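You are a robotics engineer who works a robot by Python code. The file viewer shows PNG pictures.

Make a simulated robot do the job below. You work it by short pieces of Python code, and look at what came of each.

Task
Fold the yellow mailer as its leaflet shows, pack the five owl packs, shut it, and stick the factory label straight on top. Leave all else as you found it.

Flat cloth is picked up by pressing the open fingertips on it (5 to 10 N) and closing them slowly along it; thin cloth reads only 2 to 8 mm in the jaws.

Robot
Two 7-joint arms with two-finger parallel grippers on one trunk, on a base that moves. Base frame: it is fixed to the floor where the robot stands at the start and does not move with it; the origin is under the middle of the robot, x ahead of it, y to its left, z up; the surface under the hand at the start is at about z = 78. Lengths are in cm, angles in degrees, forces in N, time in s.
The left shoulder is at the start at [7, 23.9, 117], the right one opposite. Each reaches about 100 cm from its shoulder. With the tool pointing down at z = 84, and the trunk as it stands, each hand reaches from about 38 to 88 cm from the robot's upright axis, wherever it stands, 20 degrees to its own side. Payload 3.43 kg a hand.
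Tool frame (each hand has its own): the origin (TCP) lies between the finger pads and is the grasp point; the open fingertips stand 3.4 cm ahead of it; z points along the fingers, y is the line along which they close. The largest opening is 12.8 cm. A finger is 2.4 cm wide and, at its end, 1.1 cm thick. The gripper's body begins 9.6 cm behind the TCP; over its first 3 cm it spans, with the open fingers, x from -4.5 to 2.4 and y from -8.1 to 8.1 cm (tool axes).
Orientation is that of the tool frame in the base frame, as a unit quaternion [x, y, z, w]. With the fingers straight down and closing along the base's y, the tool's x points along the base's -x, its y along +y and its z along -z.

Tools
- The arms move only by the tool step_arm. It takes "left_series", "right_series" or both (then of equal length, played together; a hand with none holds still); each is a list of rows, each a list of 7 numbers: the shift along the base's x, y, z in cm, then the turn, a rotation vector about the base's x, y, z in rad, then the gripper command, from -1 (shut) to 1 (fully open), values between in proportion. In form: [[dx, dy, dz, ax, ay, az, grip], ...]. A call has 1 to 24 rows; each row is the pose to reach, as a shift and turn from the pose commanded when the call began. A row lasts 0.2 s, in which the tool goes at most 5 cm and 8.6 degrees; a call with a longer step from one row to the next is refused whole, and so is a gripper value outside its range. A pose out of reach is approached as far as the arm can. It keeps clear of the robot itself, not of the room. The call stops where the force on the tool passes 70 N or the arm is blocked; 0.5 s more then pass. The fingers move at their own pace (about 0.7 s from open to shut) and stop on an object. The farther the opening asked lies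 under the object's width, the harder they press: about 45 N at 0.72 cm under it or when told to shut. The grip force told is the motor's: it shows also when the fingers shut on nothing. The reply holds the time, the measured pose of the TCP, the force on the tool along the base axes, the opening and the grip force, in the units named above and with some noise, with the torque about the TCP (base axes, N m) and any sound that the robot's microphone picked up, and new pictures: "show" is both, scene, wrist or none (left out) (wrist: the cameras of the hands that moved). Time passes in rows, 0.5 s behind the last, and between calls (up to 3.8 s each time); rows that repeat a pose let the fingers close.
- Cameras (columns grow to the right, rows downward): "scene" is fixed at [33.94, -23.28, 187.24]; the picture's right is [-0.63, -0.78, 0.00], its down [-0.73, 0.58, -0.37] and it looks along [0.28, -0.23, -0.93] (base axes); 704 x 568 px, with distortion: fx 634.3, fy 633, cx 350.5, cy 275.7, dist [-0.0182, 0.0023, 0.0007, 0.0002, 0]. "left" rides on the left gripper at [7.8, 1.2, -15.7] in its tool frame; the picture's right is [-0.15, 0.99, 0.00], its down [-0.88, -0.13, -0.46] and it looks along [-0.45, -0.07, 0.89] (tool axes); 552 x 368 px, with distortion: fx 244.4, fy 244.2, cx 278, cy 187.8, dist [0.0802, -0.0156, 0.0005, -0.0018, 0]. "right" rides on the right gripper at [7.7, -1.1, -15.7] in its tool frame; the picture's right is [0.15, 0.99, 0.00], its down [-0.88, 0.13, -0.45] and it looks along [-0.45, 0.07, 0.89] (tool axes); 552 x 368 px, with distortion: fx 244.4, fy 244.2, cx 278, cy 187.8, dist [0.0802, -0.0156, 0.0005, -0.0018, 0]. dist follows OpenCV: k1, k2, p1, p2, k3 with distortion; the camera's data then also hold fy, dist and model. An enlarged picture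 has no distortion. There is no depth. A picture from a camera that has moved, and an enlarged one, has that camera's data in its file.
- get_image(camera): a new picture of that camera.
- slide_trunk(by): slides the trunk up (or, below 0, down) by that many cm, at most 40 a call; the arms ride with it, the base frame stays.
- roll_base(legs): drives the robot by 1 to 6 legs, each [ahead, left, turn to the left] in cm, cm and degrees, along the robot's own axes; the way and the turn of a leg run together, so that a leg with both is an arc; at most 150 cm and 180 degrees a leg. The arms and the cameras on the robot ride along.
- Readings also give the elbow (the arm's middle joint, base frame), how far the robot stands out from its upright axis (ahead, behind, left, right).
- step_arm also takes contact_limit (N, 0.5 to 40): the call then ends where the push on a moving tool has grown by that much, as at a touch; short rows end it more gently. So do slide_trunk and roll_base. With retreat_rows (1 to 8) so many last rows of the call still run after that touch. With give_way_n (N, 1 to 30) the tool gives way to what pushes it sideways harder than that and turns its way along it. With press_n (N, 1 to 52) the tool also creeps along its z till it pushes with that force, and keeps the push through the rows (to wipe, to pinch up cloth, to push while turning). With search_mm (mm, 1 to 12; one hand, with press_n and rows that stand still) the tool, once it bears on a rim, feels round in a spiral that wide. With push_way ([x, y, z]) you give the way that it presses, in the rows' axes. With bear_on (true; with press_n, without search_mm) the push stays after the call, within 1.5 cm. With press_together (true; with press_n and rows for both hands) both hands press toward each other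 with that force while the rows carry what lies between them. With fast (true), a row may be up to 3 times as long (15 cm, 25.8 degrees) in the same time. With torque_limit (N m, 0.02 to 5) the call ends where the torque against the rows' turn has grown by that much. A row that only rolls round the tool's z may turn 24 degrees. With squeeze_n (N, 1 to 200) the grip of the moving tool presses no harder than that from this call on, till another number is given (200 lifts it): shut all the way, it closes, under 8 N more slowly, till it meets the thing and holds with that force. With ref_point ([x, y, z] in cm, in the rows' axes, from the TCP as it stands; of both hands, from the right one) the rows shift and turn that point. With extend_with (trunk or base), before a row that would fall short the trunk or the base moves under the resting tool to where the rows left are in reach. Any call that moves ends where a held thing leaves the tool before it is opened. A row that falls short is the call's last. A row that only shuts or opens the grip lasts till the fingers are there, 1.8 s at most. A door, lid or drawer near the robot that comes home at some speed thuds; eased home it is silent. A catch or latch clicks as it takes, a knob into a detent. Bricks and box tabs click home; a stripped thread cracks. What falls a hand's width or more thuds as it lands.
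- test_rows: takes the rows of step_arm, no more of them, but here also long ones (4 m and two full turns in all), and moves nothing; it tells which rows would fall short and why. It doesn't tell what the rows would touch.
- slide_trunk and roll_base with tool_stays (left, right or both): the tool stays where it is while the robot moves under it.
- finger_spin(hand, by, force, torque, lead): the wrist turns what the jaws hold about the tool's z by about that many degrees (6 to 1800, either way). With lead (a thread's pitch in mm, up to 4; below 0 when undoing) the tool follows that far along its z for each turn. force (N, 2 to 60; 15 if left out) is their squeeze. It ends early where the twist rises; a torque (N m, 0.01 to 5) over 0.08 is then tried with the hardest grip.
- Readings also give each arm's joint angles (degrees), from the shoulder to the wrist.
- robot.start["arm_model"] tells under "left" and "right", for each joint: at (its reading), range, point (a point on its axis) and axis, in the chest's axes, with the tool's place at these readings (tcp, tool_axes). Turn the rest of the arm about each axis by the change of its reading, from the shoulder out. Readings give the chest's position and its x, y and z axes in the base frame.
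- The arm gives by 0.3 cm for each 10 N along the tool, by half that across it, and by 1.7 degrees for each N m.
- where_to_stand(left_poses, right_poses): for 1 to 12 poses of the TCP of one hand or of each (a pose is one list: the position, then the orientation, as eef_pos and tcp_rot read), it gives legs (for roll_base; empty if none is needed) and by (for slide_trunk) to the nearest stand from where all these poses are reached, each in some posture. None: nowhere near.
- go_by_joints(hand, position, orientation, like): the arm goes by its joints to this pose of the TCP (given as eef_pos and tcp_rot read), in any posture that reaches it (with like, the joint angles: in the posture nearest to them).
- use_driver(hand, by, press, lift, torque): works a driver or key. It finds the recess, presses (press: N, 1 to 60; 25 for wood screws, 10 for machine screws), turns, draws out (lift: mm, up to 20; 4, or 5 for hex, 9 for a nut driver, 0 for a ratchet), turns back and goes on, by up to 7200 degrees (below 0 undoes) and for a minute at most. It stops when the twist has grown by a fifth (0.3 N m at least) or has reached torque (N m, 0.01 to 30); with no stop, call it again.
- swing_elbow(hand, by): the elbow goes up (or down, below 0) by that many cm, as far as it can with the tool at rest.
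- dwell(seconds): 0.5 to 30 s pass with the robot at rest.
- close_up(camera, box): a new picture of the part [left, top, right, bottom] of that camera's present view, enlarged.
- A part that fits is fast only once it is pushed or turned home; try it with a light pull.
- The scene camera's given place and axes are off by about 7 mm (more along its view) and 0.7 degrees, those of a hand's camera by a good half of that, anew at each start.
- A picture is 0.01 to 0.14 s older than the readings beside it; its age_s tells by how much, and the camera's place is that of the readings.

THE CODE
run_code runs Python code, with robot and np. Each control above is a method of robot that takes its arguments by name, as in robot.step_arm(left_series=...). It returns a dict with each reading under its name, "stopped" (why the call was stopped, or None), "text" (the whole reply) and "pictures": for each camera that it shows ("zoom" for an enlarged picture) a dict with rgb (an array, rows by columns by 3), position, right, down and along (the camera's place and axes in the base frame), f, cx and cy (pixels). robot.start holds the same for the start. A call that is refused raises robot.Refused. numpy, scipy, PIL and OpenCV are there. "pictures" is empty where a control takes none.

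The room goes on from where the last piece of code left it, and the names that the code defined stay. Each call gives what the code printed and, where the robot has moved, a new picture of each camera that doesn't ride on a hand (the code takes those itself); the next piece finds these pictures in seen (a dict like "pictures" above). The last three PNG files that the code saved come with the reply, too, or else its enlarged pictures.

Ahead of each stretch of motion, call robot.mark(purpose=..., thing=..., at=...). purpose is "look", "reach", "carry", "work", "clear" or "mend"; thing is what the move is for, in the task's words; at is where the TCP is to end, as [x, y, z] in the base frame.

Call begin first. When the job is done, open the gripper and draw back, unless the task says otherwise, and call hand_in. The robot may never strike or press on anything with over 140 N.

Request:
begin()

```text
The code runs in /workdir/runs/start0.
clock: 0.0
left_eef_pos: [68.14, -5.45, 106.29]
left_tcp_rot: [0.001, 1.0, 0.001, -0.001]
left_contact_force: [-0.1, -0.2, 0.9]
left_moment: [-0.01, -0.01, -0.01]
left_gripper_width: 12.83
left_grip_force: 0.1
left_joint angles: [89.8, -0.2, -65.3, 63.3, 78.0, -111.7, 61.1]
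left_elbow: [50.09, 21.05, 118.48]
right_eef_pos: [40.53, -44.61, 102.78]
right_tcp_rot: [0.0, 1.0, 0.001, 0.001]
right_contact_force: [0.1, -0.2, 0.4]
right_moment: [0.01, -0.01, 0.0]
right_gripper_width: 12.79
right_grip_force: 0.1
right_joint angles: [-7.1, 121.7, 1.6, 128.4, 112.1, -66.2, 36.2]
right_elbow: [13.13, -60.37, 139.22]
trunk travel left (down, up): [-65.0, 29.0]
robot x, y, heading: [-0.31, -0.05, 0.1]
stands out: [73.7, 29.9, 30.6, 69.5]
chest position: [0.35, -0.19, 117.01]
chest axes: [[1.0, 0.0, -0.0037], [0.0, 1.0, 0.002], [0.0037, -0.002, 1.0]]
at 0 s; pictures: scene
```

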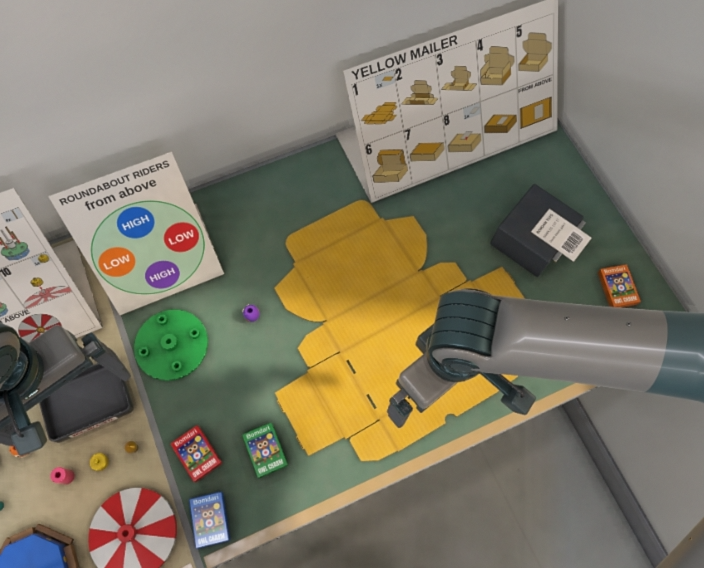

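```python
import os, json
from PIL import Image
print(robot.start.keys())
print(robot.start["arm_model"])
def save(p, name):
    Image.fromarray(np.asarray(p['rgb']).astype(np.uint8)).save(name)
r = robot.close_up(camera='scene', box=[335,0,570,205])
print(r.keys()); print(r['text'])
save(r['pictures']['zoom'],'leaflet.png')
for c in ['left','right']:
    r = robot.get_image(camera=c)
    print(r['pictures'].keys())
    save(r['pictures'][c], c+'.png')
    print({k:v for k,v in r['pictures'][c].items() if k!='rgb'})
```

```text
dict_keys(['stopped', 'text', 'clock', 'left_eef_pos', 'left_tcp_rot', 'left_contact_force', 'left_moment', 'left_gripper_width', 'left_grip_force', 'left_joint angles', 'left_elbow', 'right_eef_pos', 'right_tcp_rot', 'right_contact_force', 'right_moment', 'right_gripper_width', 'right_grip_force', 'right_joint angles', 'right_elbow', 'trunk travel left (down, up)', 'robot x, y, heading', 'stands out', 'chest position', 'chest axes', 'pictures', 'arm_model'])
{'left': {'at': [89.8, -0.17, -65.27, 63.32, 78.01, -111.74, 61.1], 'range': [[-66.0, 170.0], [-23.0, 147.0], [-147.0, 147.0], [2.0, 144.0], [-164.0, 164.0], [-115.0, 115.0], [-172.0, 172.0]], 'point': [[6.57, 16.57, 0.03], [6.57, 24.18, 0.01], [19.42, 24.14, 0.01], [49.4, 21.09, 1.39], [57.13, 13.67, 4.82], [67.35, -4.92, 13.42], [67.38, -4.94, 7.92]], 'axis': [[0.0, -1.0, 0.002], [-0.0002, 0.002, 1.0], [-1.0, 0.003, -0.0002], [-0.0011, -0.4202, -0.9074], [-0.4466, 0.8121, -0.3755], [-0.8754, -0.4833, -0.0042], [-0.0064, 0.0029, 1.0]], 'slides': [False, False, False, False, False, False, False], 'tcp': [67.5, -4.99, -10.18], 'tool_axes': [[-1.0, -0.0001, -0.0064], [-0.0001, 1.0, -0.0029], [0.0064, -0.0029, -1.0]]}, 'right': {'at': [-7.09, 121.67, 1.56, 128.38, 112.08, -66.17, 36.18], 'range':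 [[-66.0, 170.0], [-23.0, 147.0], [-147.0, 147.0], [2.0, 144.0], [-164.0, 164.0], [-115.0, 115.0], [-172.0, 172.0]], 'point': [[6.57, -16.09, 0.09], [6.57, -23.71, 0.11], [7.37, -34.63, 6.83], [12.51, -60.08, 22.19], [22.67, -56.42, 19.02], [39.63, -44.09, 9.86], [39.67, -44.1, 4.36]], 'axis': [[0.0, -1.0, 0.002], [-0.9928, 0.0002, 0.1198], [0.0629, -0.8501, 0.5229], [0.0748, 0.5265, 0.8469], [0.7412, 0.5388, -0.4005], [0.5901, -0.8073, 0.0059], [0.0066, -0.0024, -1.0]], 'slides': [False, False, False, False, False, False, False], 'tcp': [39.79, -44.15, -13.74], 'tool_axes': [[-1.0, 0.0003, -0.0066], [0.0003, 1.0, -0.0024], [0.0066, -0.0024, -1.0]]}}
dict_keys(['stopped', 'text', '2.75 times; it has an f, cx and cy of its own', 'pictures'])
2.75 times; it has an f, cx and cy of its own
dict_keys(['left'])
{'position': array([ 60.42,  -4.49, 121.9 ]), 'right': array([0.1462, 0.9892, 0.0017]), 'down': array([ 0.8811, -0.1311,  0.4543]), 'along': array([ 0.4497, -0.065 , -0.8908]), 'f': 244.4, 'cx': 278.0, 'cy': 187.8, 'fy': 244.2, 'dist': array([ 0.0802, -0.0156,  0.0005, -0.0018,  0.    ]), 'model': 'radial', 'age_s': 0.034}
dict_keys(['right'])
{'position': array([ 32.72, -45.7 , 118.17]), 'right': array([-0.1461,  0.9893,  0.0011]), 'down': array([0.8807, 0.1297, 0.4555]), 'along': array([ 0.4504,  0.0675, -0.8903]), 'f': 244.4, 'cx': 278.0, 'cy': 187.8, 'fy': 244.2, 'dist': array([ 0.0802, -0.0156,  0.0005, -0.0018,  0.    ]), 'model': 'radial', 'age_s': 0.045}
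at 0 s; pictures: leaflet.png, left.png, right.png
```

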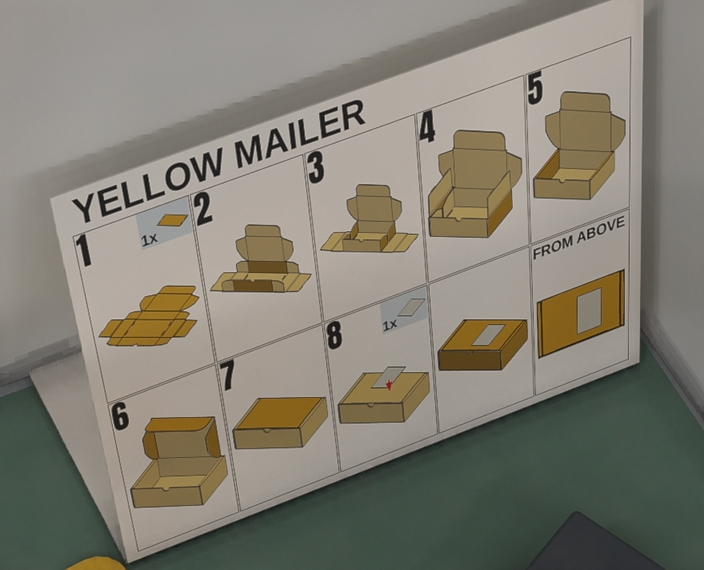

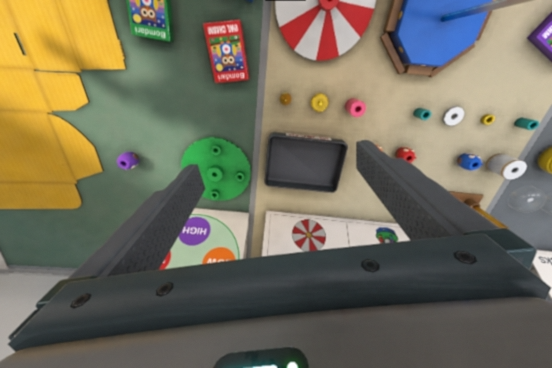

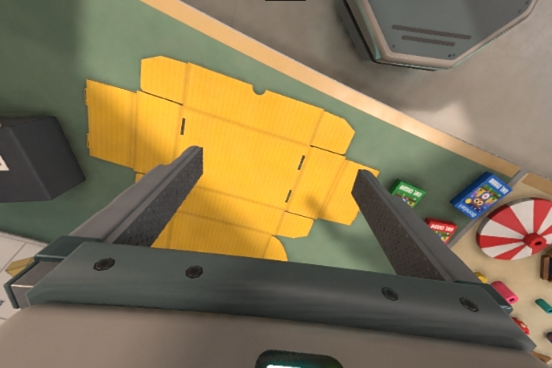

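```python
r = robot.close_up(camera='scene', box=[350,55,465,150]); save(r['pictures']['zoom'],'l1.png'); print(r['text'])
r = robot.close_up(camera='scene', box=[450,15,565,110]); save(r['pictures']['zoom'],'l2.png')
r = robot.close_up(camera='scene', box=[360,105,475,200]); save(r['pictures']['zoom'],'l3.png')
```

```text
5.94 times; it has an f, cx and cy of its own
at 0 s; pictures: l1.png, l2.png, l3.png
```

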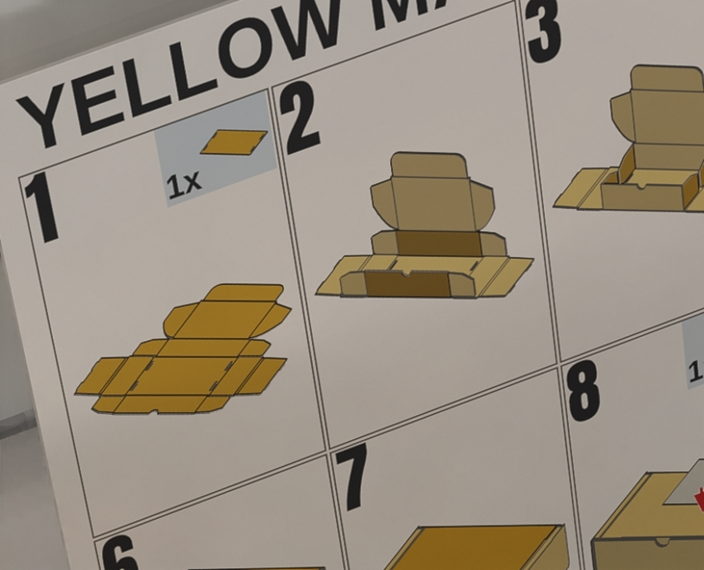

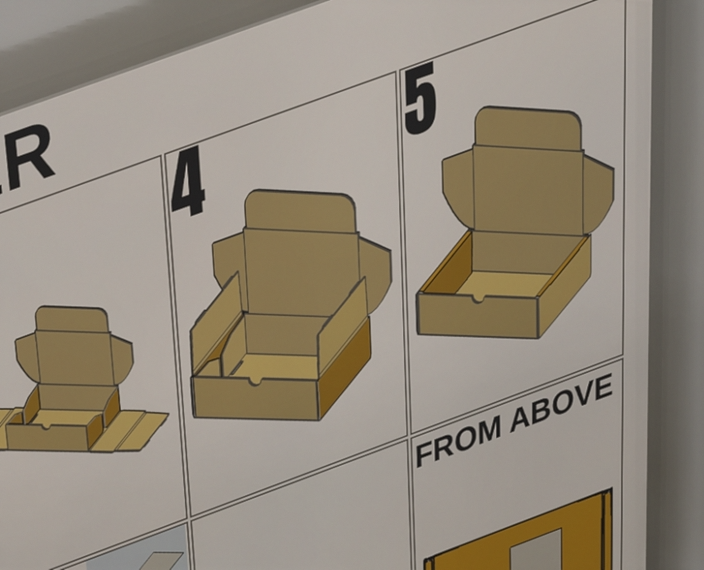

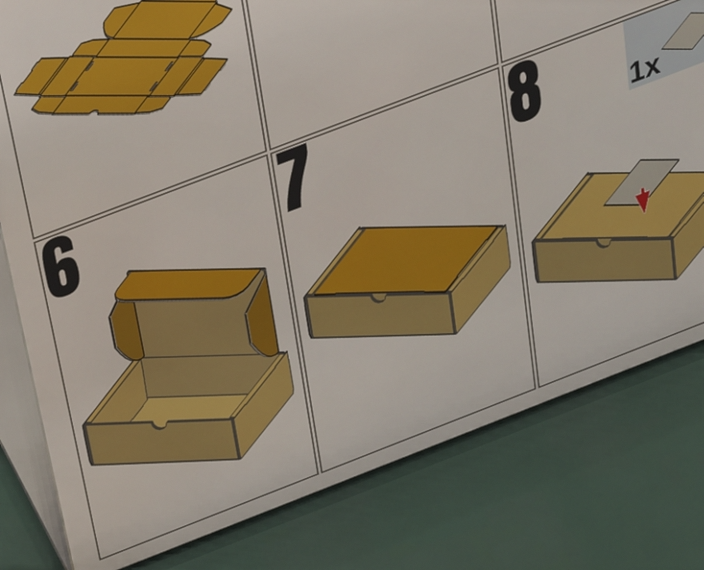

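```python
r = robot.close_up(camera='scene', box=[445,70,560,165]); save(r['pictures']['zoom'],'l4.png'); print(r['text'])
r = robot.close_up(camera='scene', box=[480,170,660,320]); save(r['pictures']['zoom'],'l5.png')
r = robot.close_up(camera='scene', box=[140,400,340,560]); save(r['pictures']['zoom'],'l6.png')
```

```text
5.93 times; it has an f, cx and cy of its own
at 0 s; pictures: l4.png, l5.png, l6.png
```

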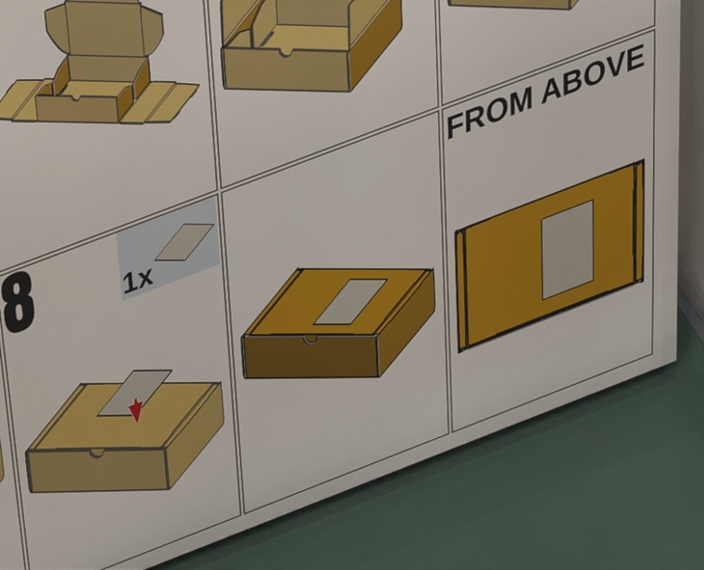

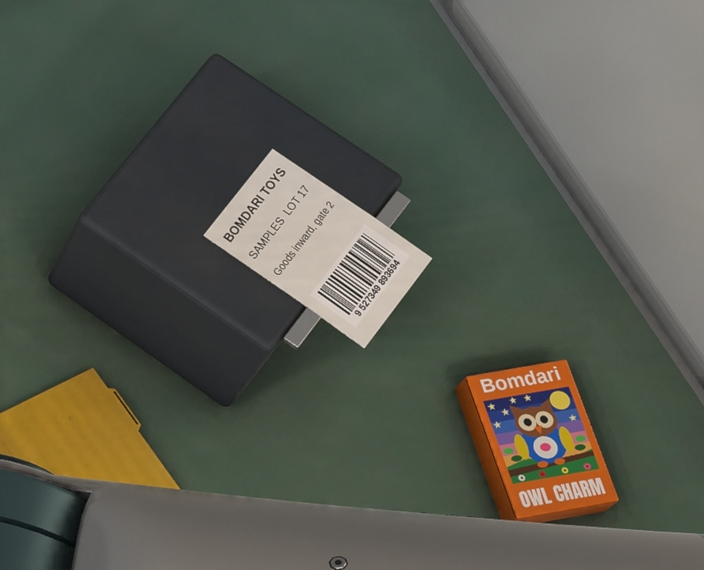

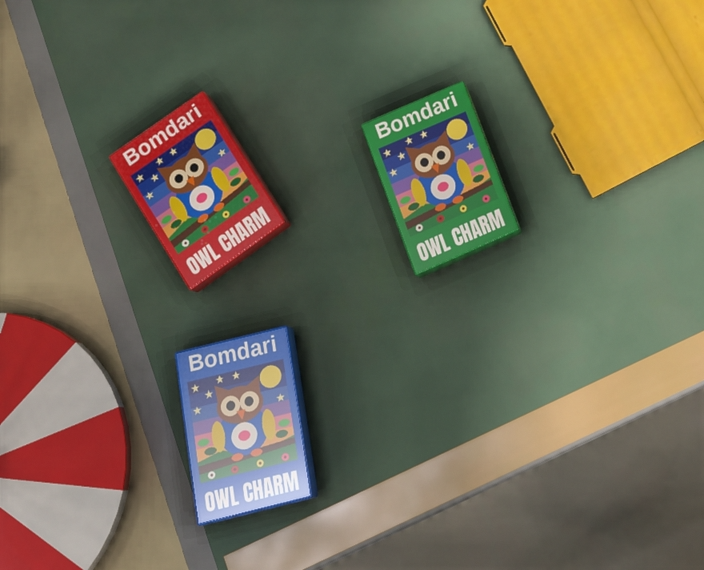

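```python
import cv2
from scipy.spatial.transform import Rotation as Rot
np.set_printoptions(precision=2, suppress=True, linewidth=150)
def proj(p, P):
    P=np.asarray(P,float); d=P-np.asarray(p['position'])
    x=d@np.asarray(p['right']); y=d@np.asarray(p['down']); z=d@np.asarray(p['along'])
    x=x/z; y=y/z
    dist=p.get('dist',None)
    if dist is not None:
        k1,k2,p1,p2,k3=dist
        r2=x*x+y*y; f=1+k1*r2+k2*r2*r2+k3*r2**3
        x,y=x*f+2*p1*x*y+p2*(r2+2*x*x), y*f+p1*(r2+2*y*y)+2*p2*x*y
    return np.stack([p['f']*x+p['cx'], p.get('fy',p['f'])*y+p['cy']],-1)
def ray(p,uv):
    uv=np.asarray(uv,float).reshape(-1,2)
    K=np.array([[p['f'],0,p['cx']],[0,p.get('fy',p['f']),p['cy']],[0,0,1]])
    dist=p.get('dist',None)
    if dist is None: dist=np.zeros(5)
    n=cv2.undistortPoints(uv.reshape(-1,1,2),K,np.asarray(dist,float)).reshape(-1,2)
    d=n[:,:1]*np.asarray(p['right'])+n[:,1:]*np.asarray(p['down'])+np.asarray(p['along'])
    return d/np.linalg.norm(d,axis=1,keepdims=True)
def onz(p,uv,z):
    d=ray(p,uv); o=np.asarray(p['position'])
    t=(z-o[2])/d[:,2]
    return (o+t[:,None]*d).squeeze()
def tri(pairs):
    A=np.zeros((3,3)); b=np.zeros(3)
    for p,uv in pairs:
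        d=ray(p,uv)[0]; M=np.eye(3)-np.outer(d,d); A+=M; b+=M@np.asarray(p['position'])
    X=np.linalg.solve(A,b)
    res=[np.linalg.norm(np.cross(X-np.asarray(p['position']),ray(p,uv)[0])) for p,uv in pairs]
    return X,res
def ortho(p,x0,x1,y0,y1,z,s=8):
    # picture: up = +x, left = +y
    xs=x1-(np.arange(int((x1-x0)*s))+.5)/s; ys=y1-(np.arange(int((y1-y0)*s))+.5)/s
    X,Y=np.meshgrid(xs,ys,indexing='ij')
    P=np.stack([X,Y,np.full_like(X,z)],-1)
    uv=proj(p,P).astype(np.float32)
    im=cv2.remap(np.asarray(p['rgb']).astype(np.uint8),uv[...,0],uv[...,1],cv2.INTER_CUBIC)
    im=np.ascontiguousarray(im)
    for x in range(int(np.ceil(x0/10)*10),int(x1),10):
        r=int((x1-x)*s); cv2.line(im,(0,r),(im.shape[1],r),(255,255,255),1); cv2.putText(im,str(x),(2,r-2),0,0.4,(255,255,0),1)
    for y in range(int(np.ceil(y0/10)*10),int(y1),10):
        c=int((y1-y)*s); cv2.line(im,(c,0),(c,im.shape[0]),(255,255,255),1); cv2.putText(im,str(y),(c+2,12),0,0.4,(255,255,0),1)
    return im
S0=robot.get_image(camera='scene')['pictures']['scene']
print({k:v for k,v in S0.items() if k!='rgb'})
R0=robot.get_image(camera='right')['pictures']['right']
L0=robot.get_image(camera='left')['pictures']['left']
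Image.fromarray(ortho(S0,10,120,-110,20,78,7)).save('o1.png')
Image.fromarray(ortho(R0,10,120,-110,20,78,7)).save('o2.png')
Image.fromarray(ortho(L0,10,120,-110,20,78,7)).save('o3.png')
```

```text
{'position': array([ 33.94, -23.28, 187.24]), 'right': array([-0.63, -0.78,  0.  ]), 'down': array([-0.73,  0.58, -0.37]), 'along': array([ 0.28, -0.23, -0.93]), 'f': 634.3, 'cx': 350.5, 'cy': 275.7, 'fy': 633.0, 'dist': array([-0.02,  0.  ,  0.  ,  0.  ,  0.  ]), 'model': 'radial', 'age_s': 0.104}
at 0 s; pictures: o1.png, o2.png, o3.png
```

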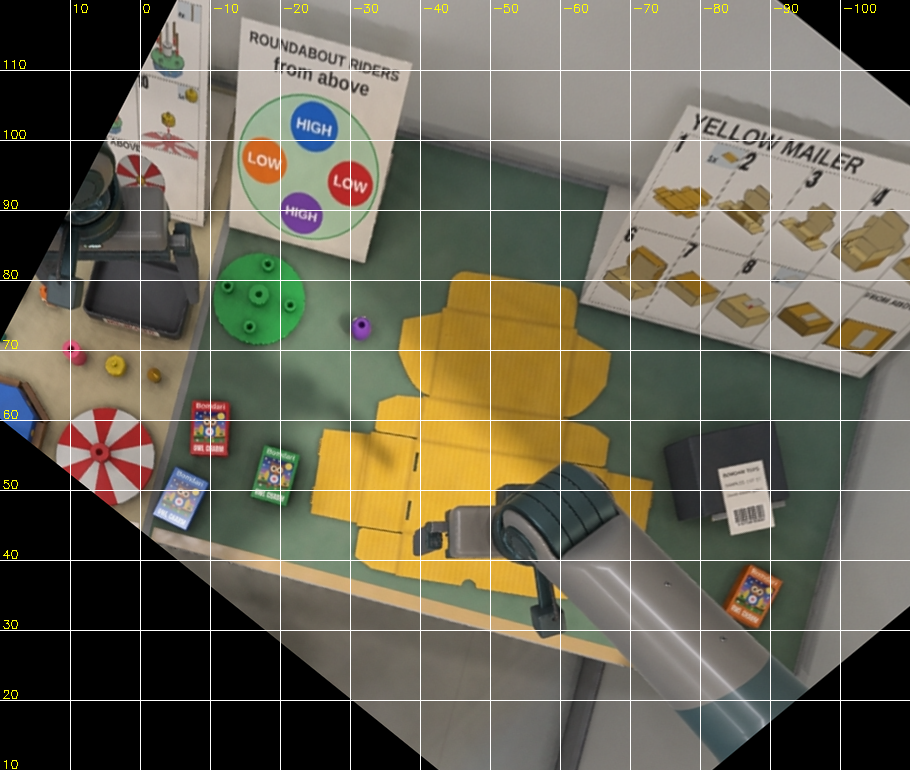

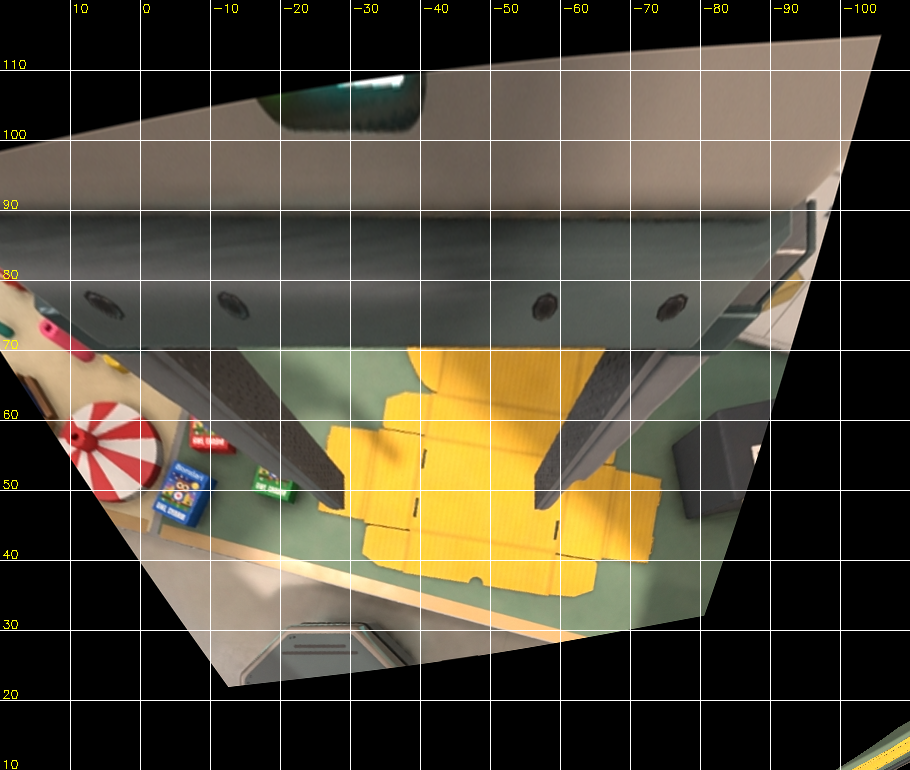

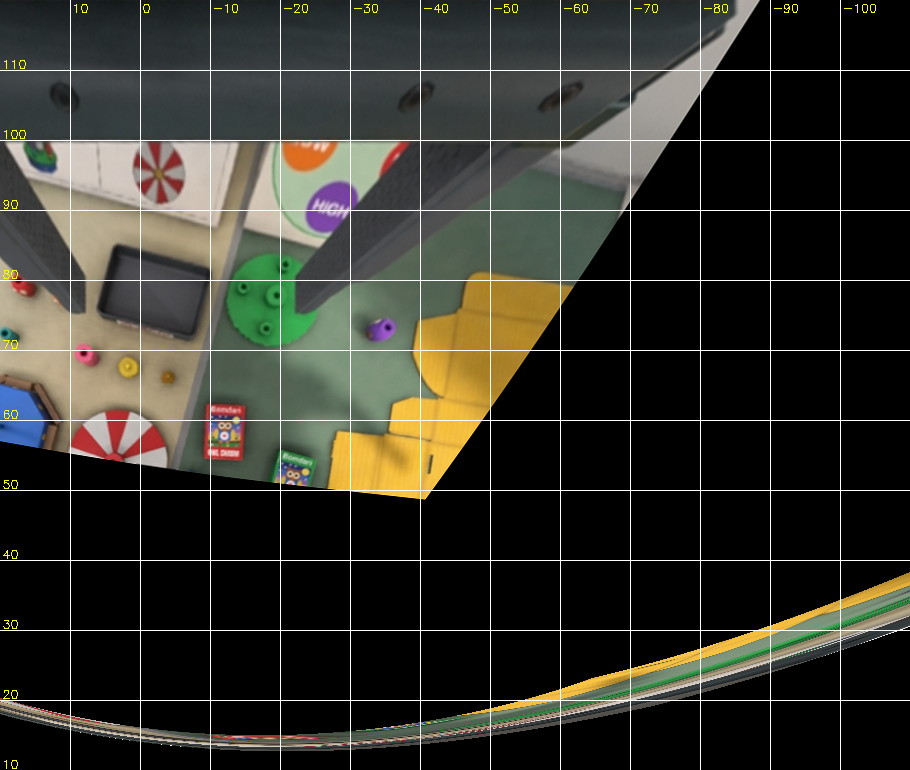

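```python
np.set_printoptions(precision=3, suppress=True, linewidth=150)
def zoom(cam,box,name=None):
    r=robot.close_up(camera=cam,box=[int(b) for b in box]); p=r['pictures']['zoom']
    if name: save(p,name)
    return p
Z1=zoom('right',[70,40,270,200],'z1.png')
Z2=zoom('right',[230,70,400,250],'z2.png')
Z3=zoom('right',[140,130,330,270],'z3.png')
print({k:v for k,v in Z1.items() if k!='rgb'}, Z1['rgb'].shape)
```

```text
{'position': array([ 32.72, -45.7 , 118.17]), 'right': array([-0.146,  0.989,  0.001]), 'down': array([0.881, 0.13 , 0.456]), 'along': array([ 0.45 ,  0.068, -0.89 ]), 'f': 581.7, 'cx': 520.6, 'cy': 343.2, 'age_s': 0.045} (372, 552, 3)
at 0 s; pictures: z1.png, z2.png, z3.png
```

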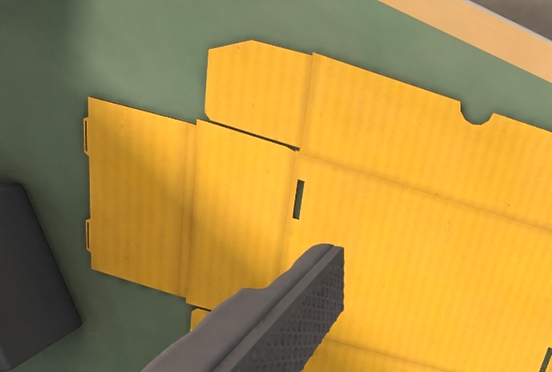

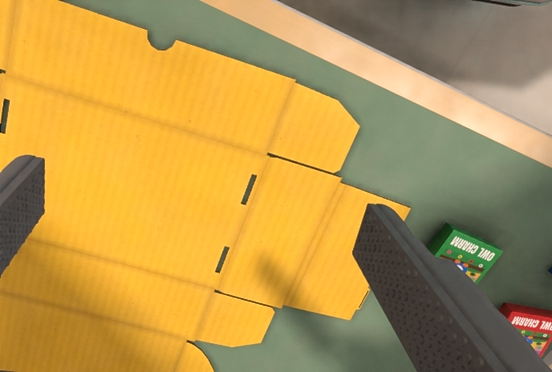

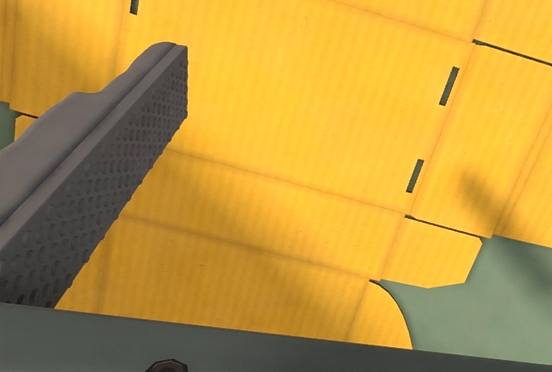

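```python
def zooms(cam, W, H, n=3, m=None):
    out=[]
    m=m or n
    for i in range(n):
        for j in range(m):
            x0=max(0,W*i/n-10); x1=min(W,W*(i+1)/n+10); y0=max(0,H*j/m-10); y1=min(H,H*(j+1)/m+10)
            out.append(zoom(cam,[x0,y0,x1,y1]))
    return out
def orthoF(ps,O,ang,u0,u1,v0,v1,z,s=16,grid=5,gain=1.0):
    # frame: u = to the robot's right (along the front wall), v = away (toward lid). picture right=+u, up=+v
    a=np.radians(ang); V=np.array([np.cos(a),np.sin(a),0]); U=np.array([np.sin(a),-np.cos(a),0])
    us=u0+(np.arange(int((u1-u0)*s))+.5)/s; vs=v1-(np.arange(int((v1-v0)*s))+.5)/s
    VV,UU=np.meshgrid(vs,us,indexing='ij')
    P=np.array([O[0],O[1],z])+UU[...,None]*U+VV[...,None]*V
    im=np.zeros(P.shape,np.uint8)
    if isinstance(ps,dict): ps=[ps]
    for p in ps:
        uv=proj(p,P).astype(np.float32); h,w=p['rgb'].shape[:2]
        ok=(uv[...,0]>1)&(uv[...,0]<w-2)&(uv[...,1]>1)&(uv[...,1]<h-2)&((P-np.asarray(p['position']))@np.asarray(p['along'])>0)
        t=cv2.remap(np.asarray(p['rgb']).astype(np.uint8),uv[...,0],uv[...,1],cv2.INTER_CUBIC)
        im[ok]=t[ok]
    im=np.clip(im*gain,0,255).astype(np.uint8)
    if grid:
        ov=im.copy()
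        for u in np.arange(np.ceil(u0/grid)*grid,u1,grid):
            c=int((u-u0)*s); cv2.line(ov,(c,0),(c,im.shape[0]),(0,0,255),1)
        for v in np.arange(np.ceil(v0/grid)*grid,v1,grid):
            r=int((v1-v)*s); cv2.line(ov,(0,r),(im.shape[1],r),(0,0,255),1)
        im=cv2.addWeighted(im,0.7,ov,0.3,0)
        for u in np.arange(np.ceil(u0/grid)*grid,u1,grid):
            c=int((u-u0)*s); cv2.putText(im,'%g'%u,(c+2,12),0,0.4,(255,255,255),1)
        for v in np.arange(np.ceil(v0/grid)*grid,v1,grid):
            r=int((v1-v)*s); cv2.putText(im,'%g'%v,(2,r-2),0,0.4,(255,255,255),1)
    return im
ZR0=zooms('right',552,368,3)
ZS0=zooms('scene',704,568,4)
ZL0=zooms('left',552,368,3)
Image.fromarray(orthoF(ZR0,(49.5,-49.5),-9,-28,28,-16,22,78.3,s=18)).save('o1.png')
Image.fromarray(orthoF(ZS0,(49.5,-49.5),-9,-28,28,-16,35,78.3,s=18,gain=1.3)).save('o2.png')
```

```text
at 0 s; pictures: o1.png, o2.png
```

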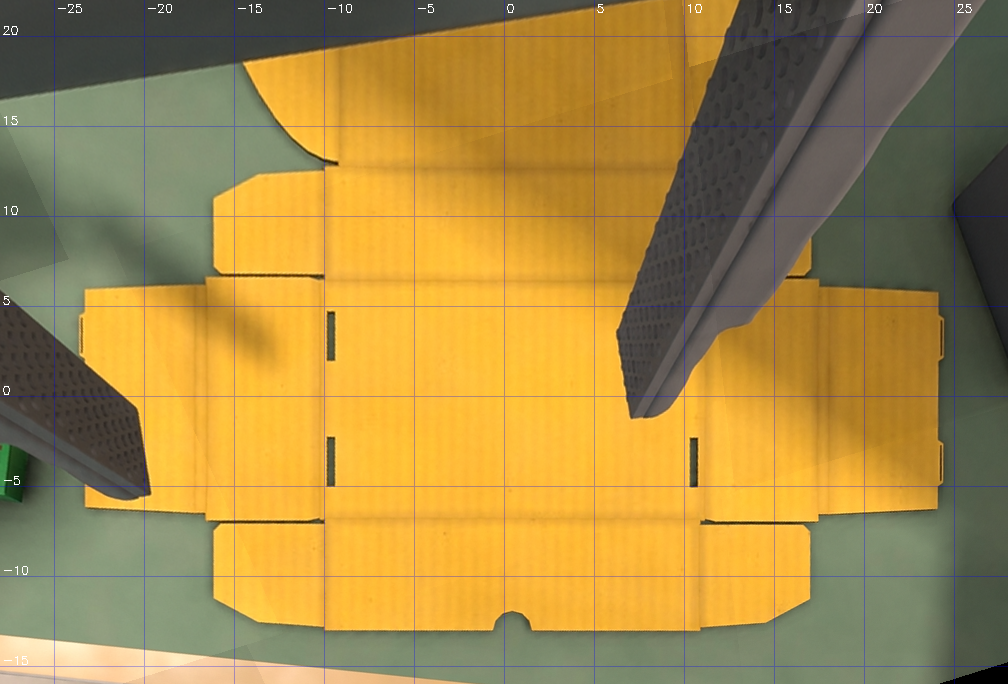

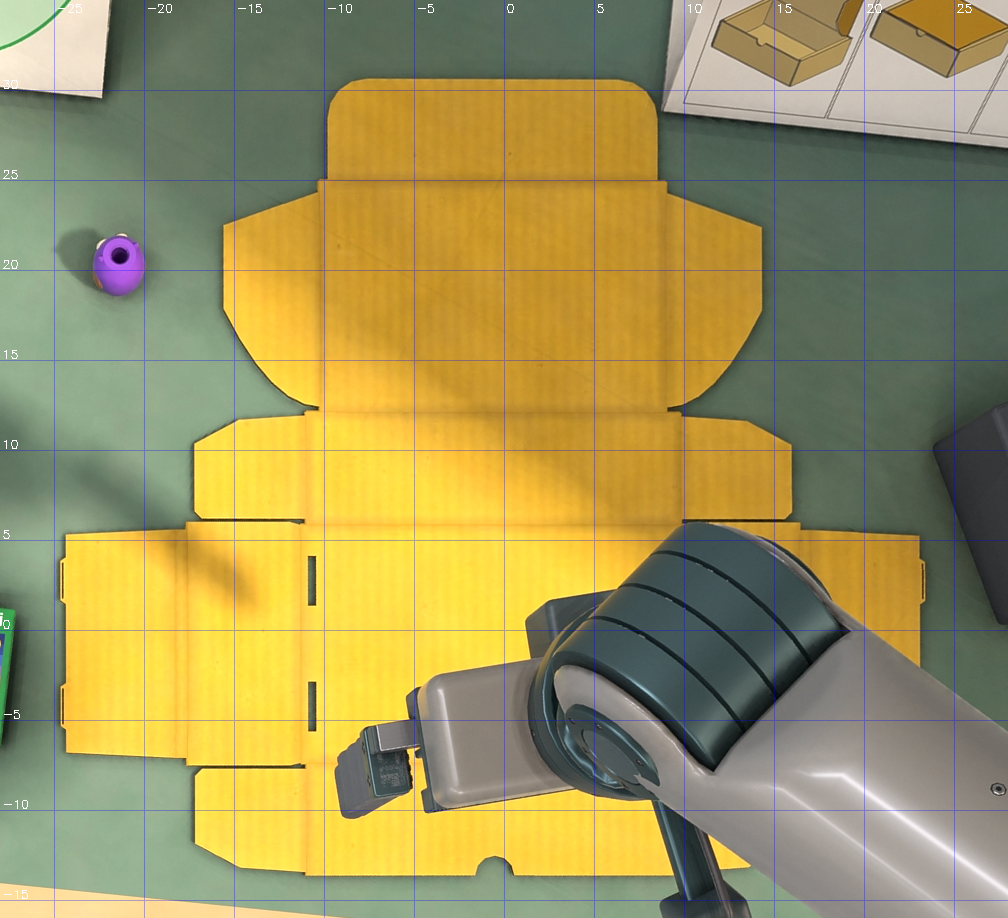

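```python
zoom('right',[70,70,162,131],'z1.png')
zoom('right',[140,130,232,191],'z2.png')
zoom('scene',[365,350,482,444],'z3.png')
```

```text
at 0 s; pictures: z1.png, z2.png, z3.png
```

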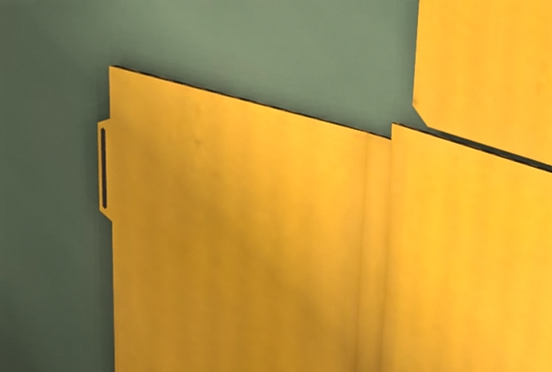

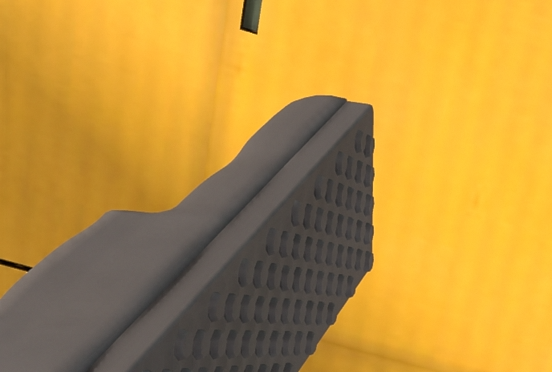

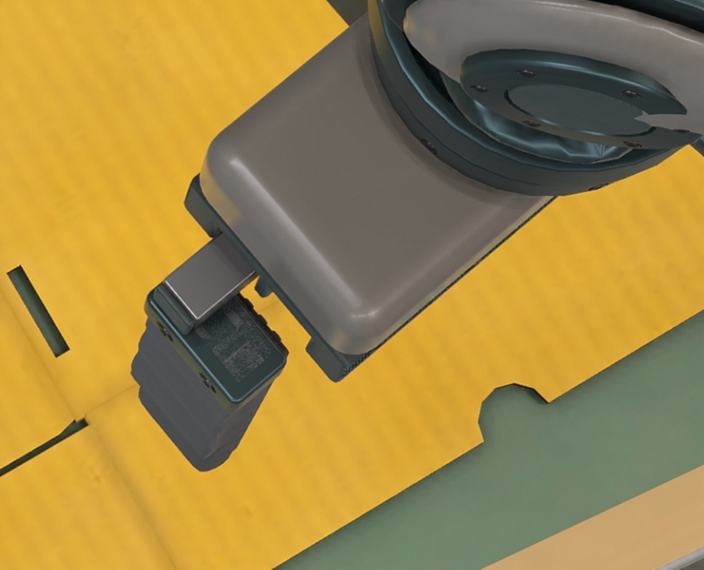

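```python
zoom('left',[0,60,160,220],'z1.png')
zoom('left',[330,120,450,230],'z2.png')
zoom('scene',[0,300,150,470],'z3.png')
```

```text
at 0 s; pictures: z1.png, z2.png, z3.png
```

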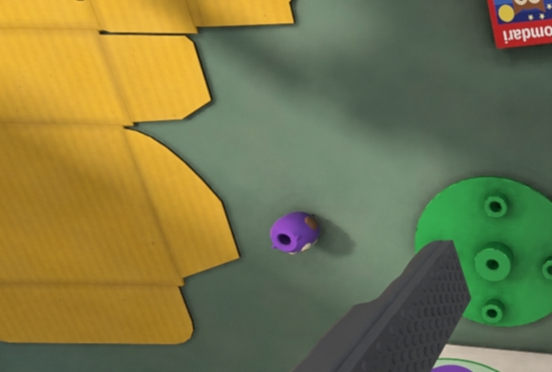

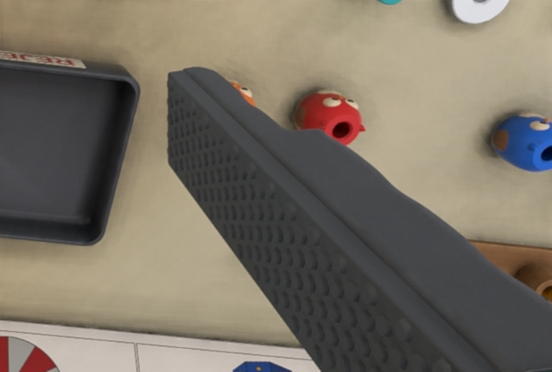

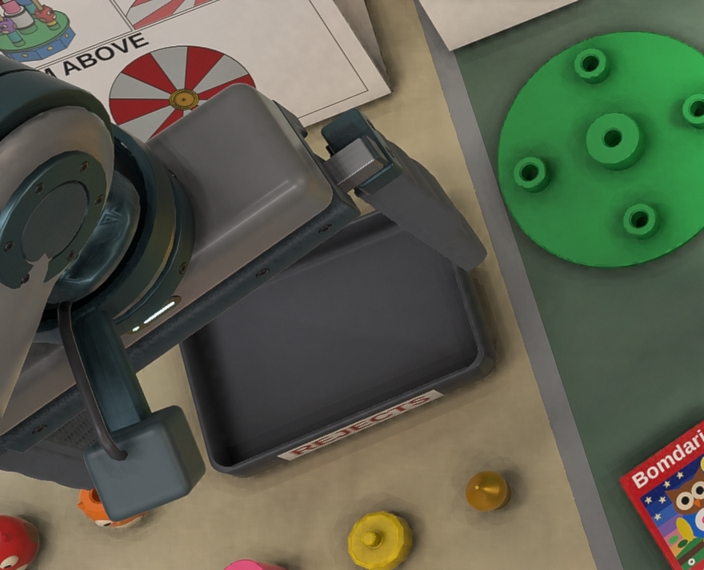

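```python
from scipy.optimize import least_squares
AM=robot.start['arm_model']
ST=dict(robot.start)
def upd(r):
    for k,v in r.items():
        if k not in('pictures',): ST[k]=v
    return r
def fk_chest(h,q):
    m=AM[h]; R=np.eye(3); t=np.zeros(3); pts=[]; axs=[]
    for i in range(7):
        a=np.array(m['axis'][i]); a=a/np.linalg.norm(a); p=np.array(m['point'][i])
        pts.append(R@p+t); axs.append(R@a)
        Ri=Rot.from_rotvec(a*np.radians(q[i]-m['at'][i])).as_matrix()
        t=R@(p-Ri@p)+t; R=R@Ri
    return R@np.array(m['tcp'])+t, R@np.array(m['tool_axes']).T, np.array(pts), np.array(axs)
def chest_now():
    return np.array(ST['chest position']), np.array(ST['chest axes']).T
def chest_at(x,y,hd,z=117):
    return np.array([x,y,z]), Rot.from_euler('z',hd,degrees=True).as_matrix()
def fk(h,q,ch=None):
    c,Rc=ch or chest_now()
    p,R,pts,axs=fk_chest(h,q)
    return c+Rc@p, Rc@R, c+pts@Rc.T, axs@Rc.T
for h in ['left','right']:
    p,R,pts,_=fk(h,ST[h+'_joint angles']); print(p,ST[h+'_eef_pos']); print(R); print(pts)
def ik(h,P,R,q0,ch=None,wq=0.002,extra=None):
    rg=np.array(AM[h]['range'])
    q0=np.clip(np.array(q0,float),rg[:,0]+1,rg[:,1]-1)
    def f(q):
        p,Rr,pts,_=fk(h,q,ch)
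        e=[*(p-P),*(Rot.from_matrix(Rr@R.T).as_rotvec()*30),*(wq*(q-q0))]
        if extra: e+=list(extra(q,pts))
        return e
    s=least_squares(f,q0,bounds=(rg[:,0],rg[:,1]),max_nfev=80)
    p,Rr,pts,_=fk(h,s.x,ch)
    return s.x, np.linalg.norm(p-P), np.degrees(np.linalg.norm(Rot.from_matrix(Rr@R.T).as_rotvec())), pts
# right wall / table edge
print(onz(S0,[[560,125],[690,305],[570,400],[205,562],[340,135]],78))
print(onz(S0,[[575,402],[665,562]],8))
r=robot.test_rows(right_series=[[0,20,0,0,0,0,1]]); print(r['text']); print(r.keys())
```

```text
[ 67.815  -5.193 106.553] [68.14, -5.45, 106.29]
[[-1.     0.     0.003]
 [ 0.     1.    -0.001]
 [-0.003 -0.001 -1.   ]]
[[  6.92   16.38  117.049]
 [  6.92   23.99  117.044]
 [ 19.77   23.943 116.996]
 [ 49.754  20.874 118.258]
 [ 57.495  13.444 121.639]
 [ 67.744  -5.17  130.153]
 [ 67.756  -5.179 124.653]]
[ 40.078 -44.297 103.053] [40.53, -44.61, 102.78]
[[-1.     0.     0.003]
 [ 0.     1.    -0.001]
 [-0.003 -0.001 -1.   ]]
[[  6.92  -16.28  117.044]
 [  6.92  -23.9   117.048]
 [  7.747 -34.83  123.749]
 [ 12.948 -60.301 139.053]
 [ 23.095 -56.629 135.854]
 [ 40.014 -44.273 126.654]
 [ 40.032 -44.274 121.154]]
[[  66.366 -104.387   78.   ]
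 [  24.038  -94.846   78.   ]
 [  25.72   -65.158   78.   ]
 [  43.856   -1.816   78.   ]
 [  92.634  -67.727   78.   ]]
[[ 19.167 -92.686   8.   ]
 [-24.616 -80.86    8.   ]]
every row is in reach
dict_keys(['stopped', 'text', 'every row is in reach', 'pictures'])
at 0 s; pictures: scene
```

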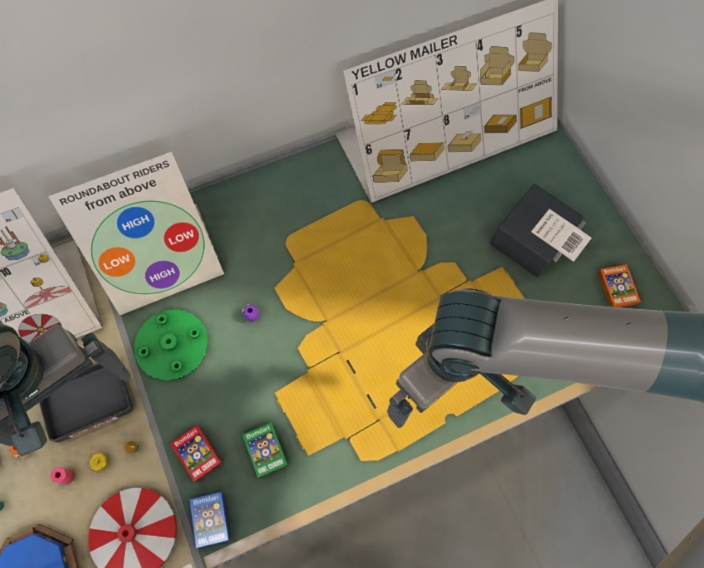

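```python
BOX=dict(O=np.array([49.2,-49.9,78.0]),ang=-9.0)
def axes():
    a=np.radians(BOX['ang']); return np.array([np.sin(a),-np.cos(a),0]),np.array([np.cos(a),np.sin(a),0]),np.array([0,0,1.])
def Bm(): return np.array(axes()).T
def W(u,v,w): return BOX['O']+Bm()@np.array([u,v,w],float)
def toB(P): return (np.asarray(P,float)-BOX['O'])@Bm()
def ori(z,x):
    # z: finger direction, x: camera side (box axes) -> world rotation matrix
    z=np.array(z,float); z/=np.linalg.norm(z); x=np.array(x,float); x-=z*(x@z); x/=np.linalg.norm(x)
    return Bm()@np.array([x,np.cross(z,x),z]).T
def tipP(tip,R): return W(*tip)-R[:,2]*3.4
sd=lambda a:np.sin(np.radians(a)); cd=lambda a:np.cos(np.radians(a))
RW=np.array([-0.25,-0.968,0]); NW=np.array([0.968,-0.25,0])
def manifold(h,P,R,ch,n=14,seed=0):
    rg=np.array(AM[h]['range']); rs=np.random.RandomState(seed); out=[]
    for i in range(n):
        q0=rg[:,0]+(rg[:,1]-rg[:,0])*(0.15+0.7*rs.rand(7))
        q,e,a,pts=ik(h,P,R,q0,ch,wq=0.0005)
        if e<0.2 and a<1: out.append((q,pts))
    return out
keys={'L1':('left',(-7,0,0),ori([sd(55),0,-cd(55)],[0,0,1])),
'R1':('right',(2,-13,0),ori([0,0,-1],[1,0,0])),
'R1b':('right',(2,-13,0),ori([0,0,-1],[0,-1,0])),
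'R2':('right',(10,28,0),ori([0,0,-1],[0,-1,0])),
'R4':('right',(16,-4,1),ori([0,1,-1],[0,0,1])),
}
for (r_,n_,hd,z) in [(22,6,-20,117),(22,6,-20,135)]:
    c=RW*r_+NW*n_; ch=chest_at(c[0],c[1],hd,z); print('stand',c,hd,z)
    for k,(h,tip,R) in keys.items():
        sols=manifold(h,tipP(tip,R),R,ch,n=10)
        sols.sort(key=lambda s:s[1][3]@RW)
        print(k,len(sols))
        for q,pts in sols[:1]+sols[len(sols)//2:len(sols)//2+1]+sols[-1:]:
            print('   ',q.round(0),'elbow r %.0f n %.0f z %.0f'%(pts[3]@RW,pts[3]@NW,pts[3][2]))
```

```text
stand [  0.308 -22.796   0.   ] -20 117
L1 9
    [  68.   41. -100.  111. -104.   20.  -12.] elbow r -24 n 49 z 104
    [  37.   36.  -56.  111. -107.   50.  -27.] elbow r -22 n 40 z 89
    [  16.  -21.   13.  111.   36. -115.  110.] elbow r 14 n 28 z 79
R1 7
    [  46.   31.  -59.  129. -117.  115.  160.] elbow r 69 n 37 z 92
    [  46.   31.  -59.  129.   63. -115.  -20.] elbow r 69 n 37 z 92
    [  75.   37.  -94.  129. -108.   87.  172.] elbow r 73 n 43 z 108
R1b 5
    [  46.   31.  -59.  129. -117.  115. -110.] elbow r 69 n 37 z 92
    [  46.   31.  -59.  129.   63. -115.   70.] elbow r 69 n 37 z 92
    [  78.   37.  -98.  129. -107.   84.  -97.] elbow r 73 n 43 z 109
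R2 0
R4 8
    [  11.  -23.   30.  137.    6. -102.  136.] elbow r 32 n 22 z 78
    [  28.   58.  -55.  137.   17.  -72. -119.] elbow r 82 n 20 z 96
    [  41.   62.  -70.  137.   16.  -69. -111.] elbow r 84 n 23 z 100
stand [  0.308 -22.796   0.   ] -20 135
L1 9
    [ 44.  34. -87.  88.  98. -20. 124.] elbow r -20 n 43 z 108
    [ 33.  32. -68.  88. -93.  32. -55.] elbow r -19 n 38 z 104
    [ 12. -23.  25.  88.  29. -99.  83.] elbow r 15 n 25 z 97
R1 9
    [   1.  -16.   -2.  113.  -18. -114. -105.] elbow r 35 n 16 z 94
    [  21.   25.  -49.  113. -147.  105.  135.] elbow r 64 n 25 z 99
    [  58.   34. -101.  113. -126.   76.  165.] elbow r 71 n 39 z 115
R1b 8
    [   1.  -23.    4.  113.  -25. -111.  -24.] elbow r 30 n 16 z 96
    [  23.   27.  -52.  113.   35. -104.   48.] elbow r 65 n 26 z 100
    [  52.   35.  -93.  113. -128.   81. -109.] elbow r 71 n 37 z 112
R2 0
R4 10
    [ -1. -23.  33. 115.  16. -71. 128.] elbow r 31 n 14 z 95
    [ -10.    4.    5.  115. -164.   61.  -15.] elbow r 49 n 6 z 92
    [  22.   52.  -68.  115.   -4.  -52. -109.] elbow r 79 n 19 z 109
at 0 s; pictures: none, as the robot has not moved
```

```python
def tool(h): return np.array(ST[h+'_eef_pos']), Rot.from_quat(ST[h+'_tcp_rot']).as_matrix()
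def draw(p,pts,lines=None,col=(255,0,0),im=None):
    im=np.ascontiguousarray(np.asarray(p['rgb']).astype(np.uint8).copy()) if im is None else im
    uv=proj(p,np.array(pts))
    for a in uv: cv2.circle(im,(int(round(a[0]*16)),int(round(a[1]*16))),40,col,1,cv2.LINE_AA,4)
    for i,j in (lines or []): cv2.line(im,tuple((uv[i]*16).round().astype(int).tolist()),tuple((uv[j]*16).round().astype(int).tolist()),col,1,cv2.LINE_AA,4)
    return im
FZ={}
rows=[]
for h in ['left','right']:
    P,R=tool(h); g=6.4; ims=[]
    p0=robot.get_image(camera=h)['pictures'][h]
    for s in (-1,1):
        pts=[P+R@np.array(a) for a in [(1.2,s*g,3.4),(-1.2,s*g,3.4),(-1.2,s*g,-1),(1.2,s*g,-1),(1.2,s*(g+1.1),3.4)]]
        c=proj(p0,np.array(pts[:2])).mean(0)
        z=zoom(h,[c[0]-46,c[1]-31,c[0]+46,c[1]+31]); FZ[h,s]=z
        ims.append(draw(z,pts,[(0,1),(1,2),(0,3),(0,4)])); print(h,s,proj(z,np.array(pts[:2])))
    rows.append(np.hstack(ims))
Image.fromarray(np.vstack(rows)).save('f.png')
z=zoom('scene',[505,75,570,140],'z1.png')
```

```text
left -1 [[254.083 115.741]
 [301.073 267.909]]
left 1 [[283.268 105.181]
 [282.931 270.847]]
right -1 [[274.916 103.881]
 [274.625 270.462]]
right 1 [[304.19  111.098]
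 [256.282 263.783]]
at 0 s; pictures: f.png, z1.png
```

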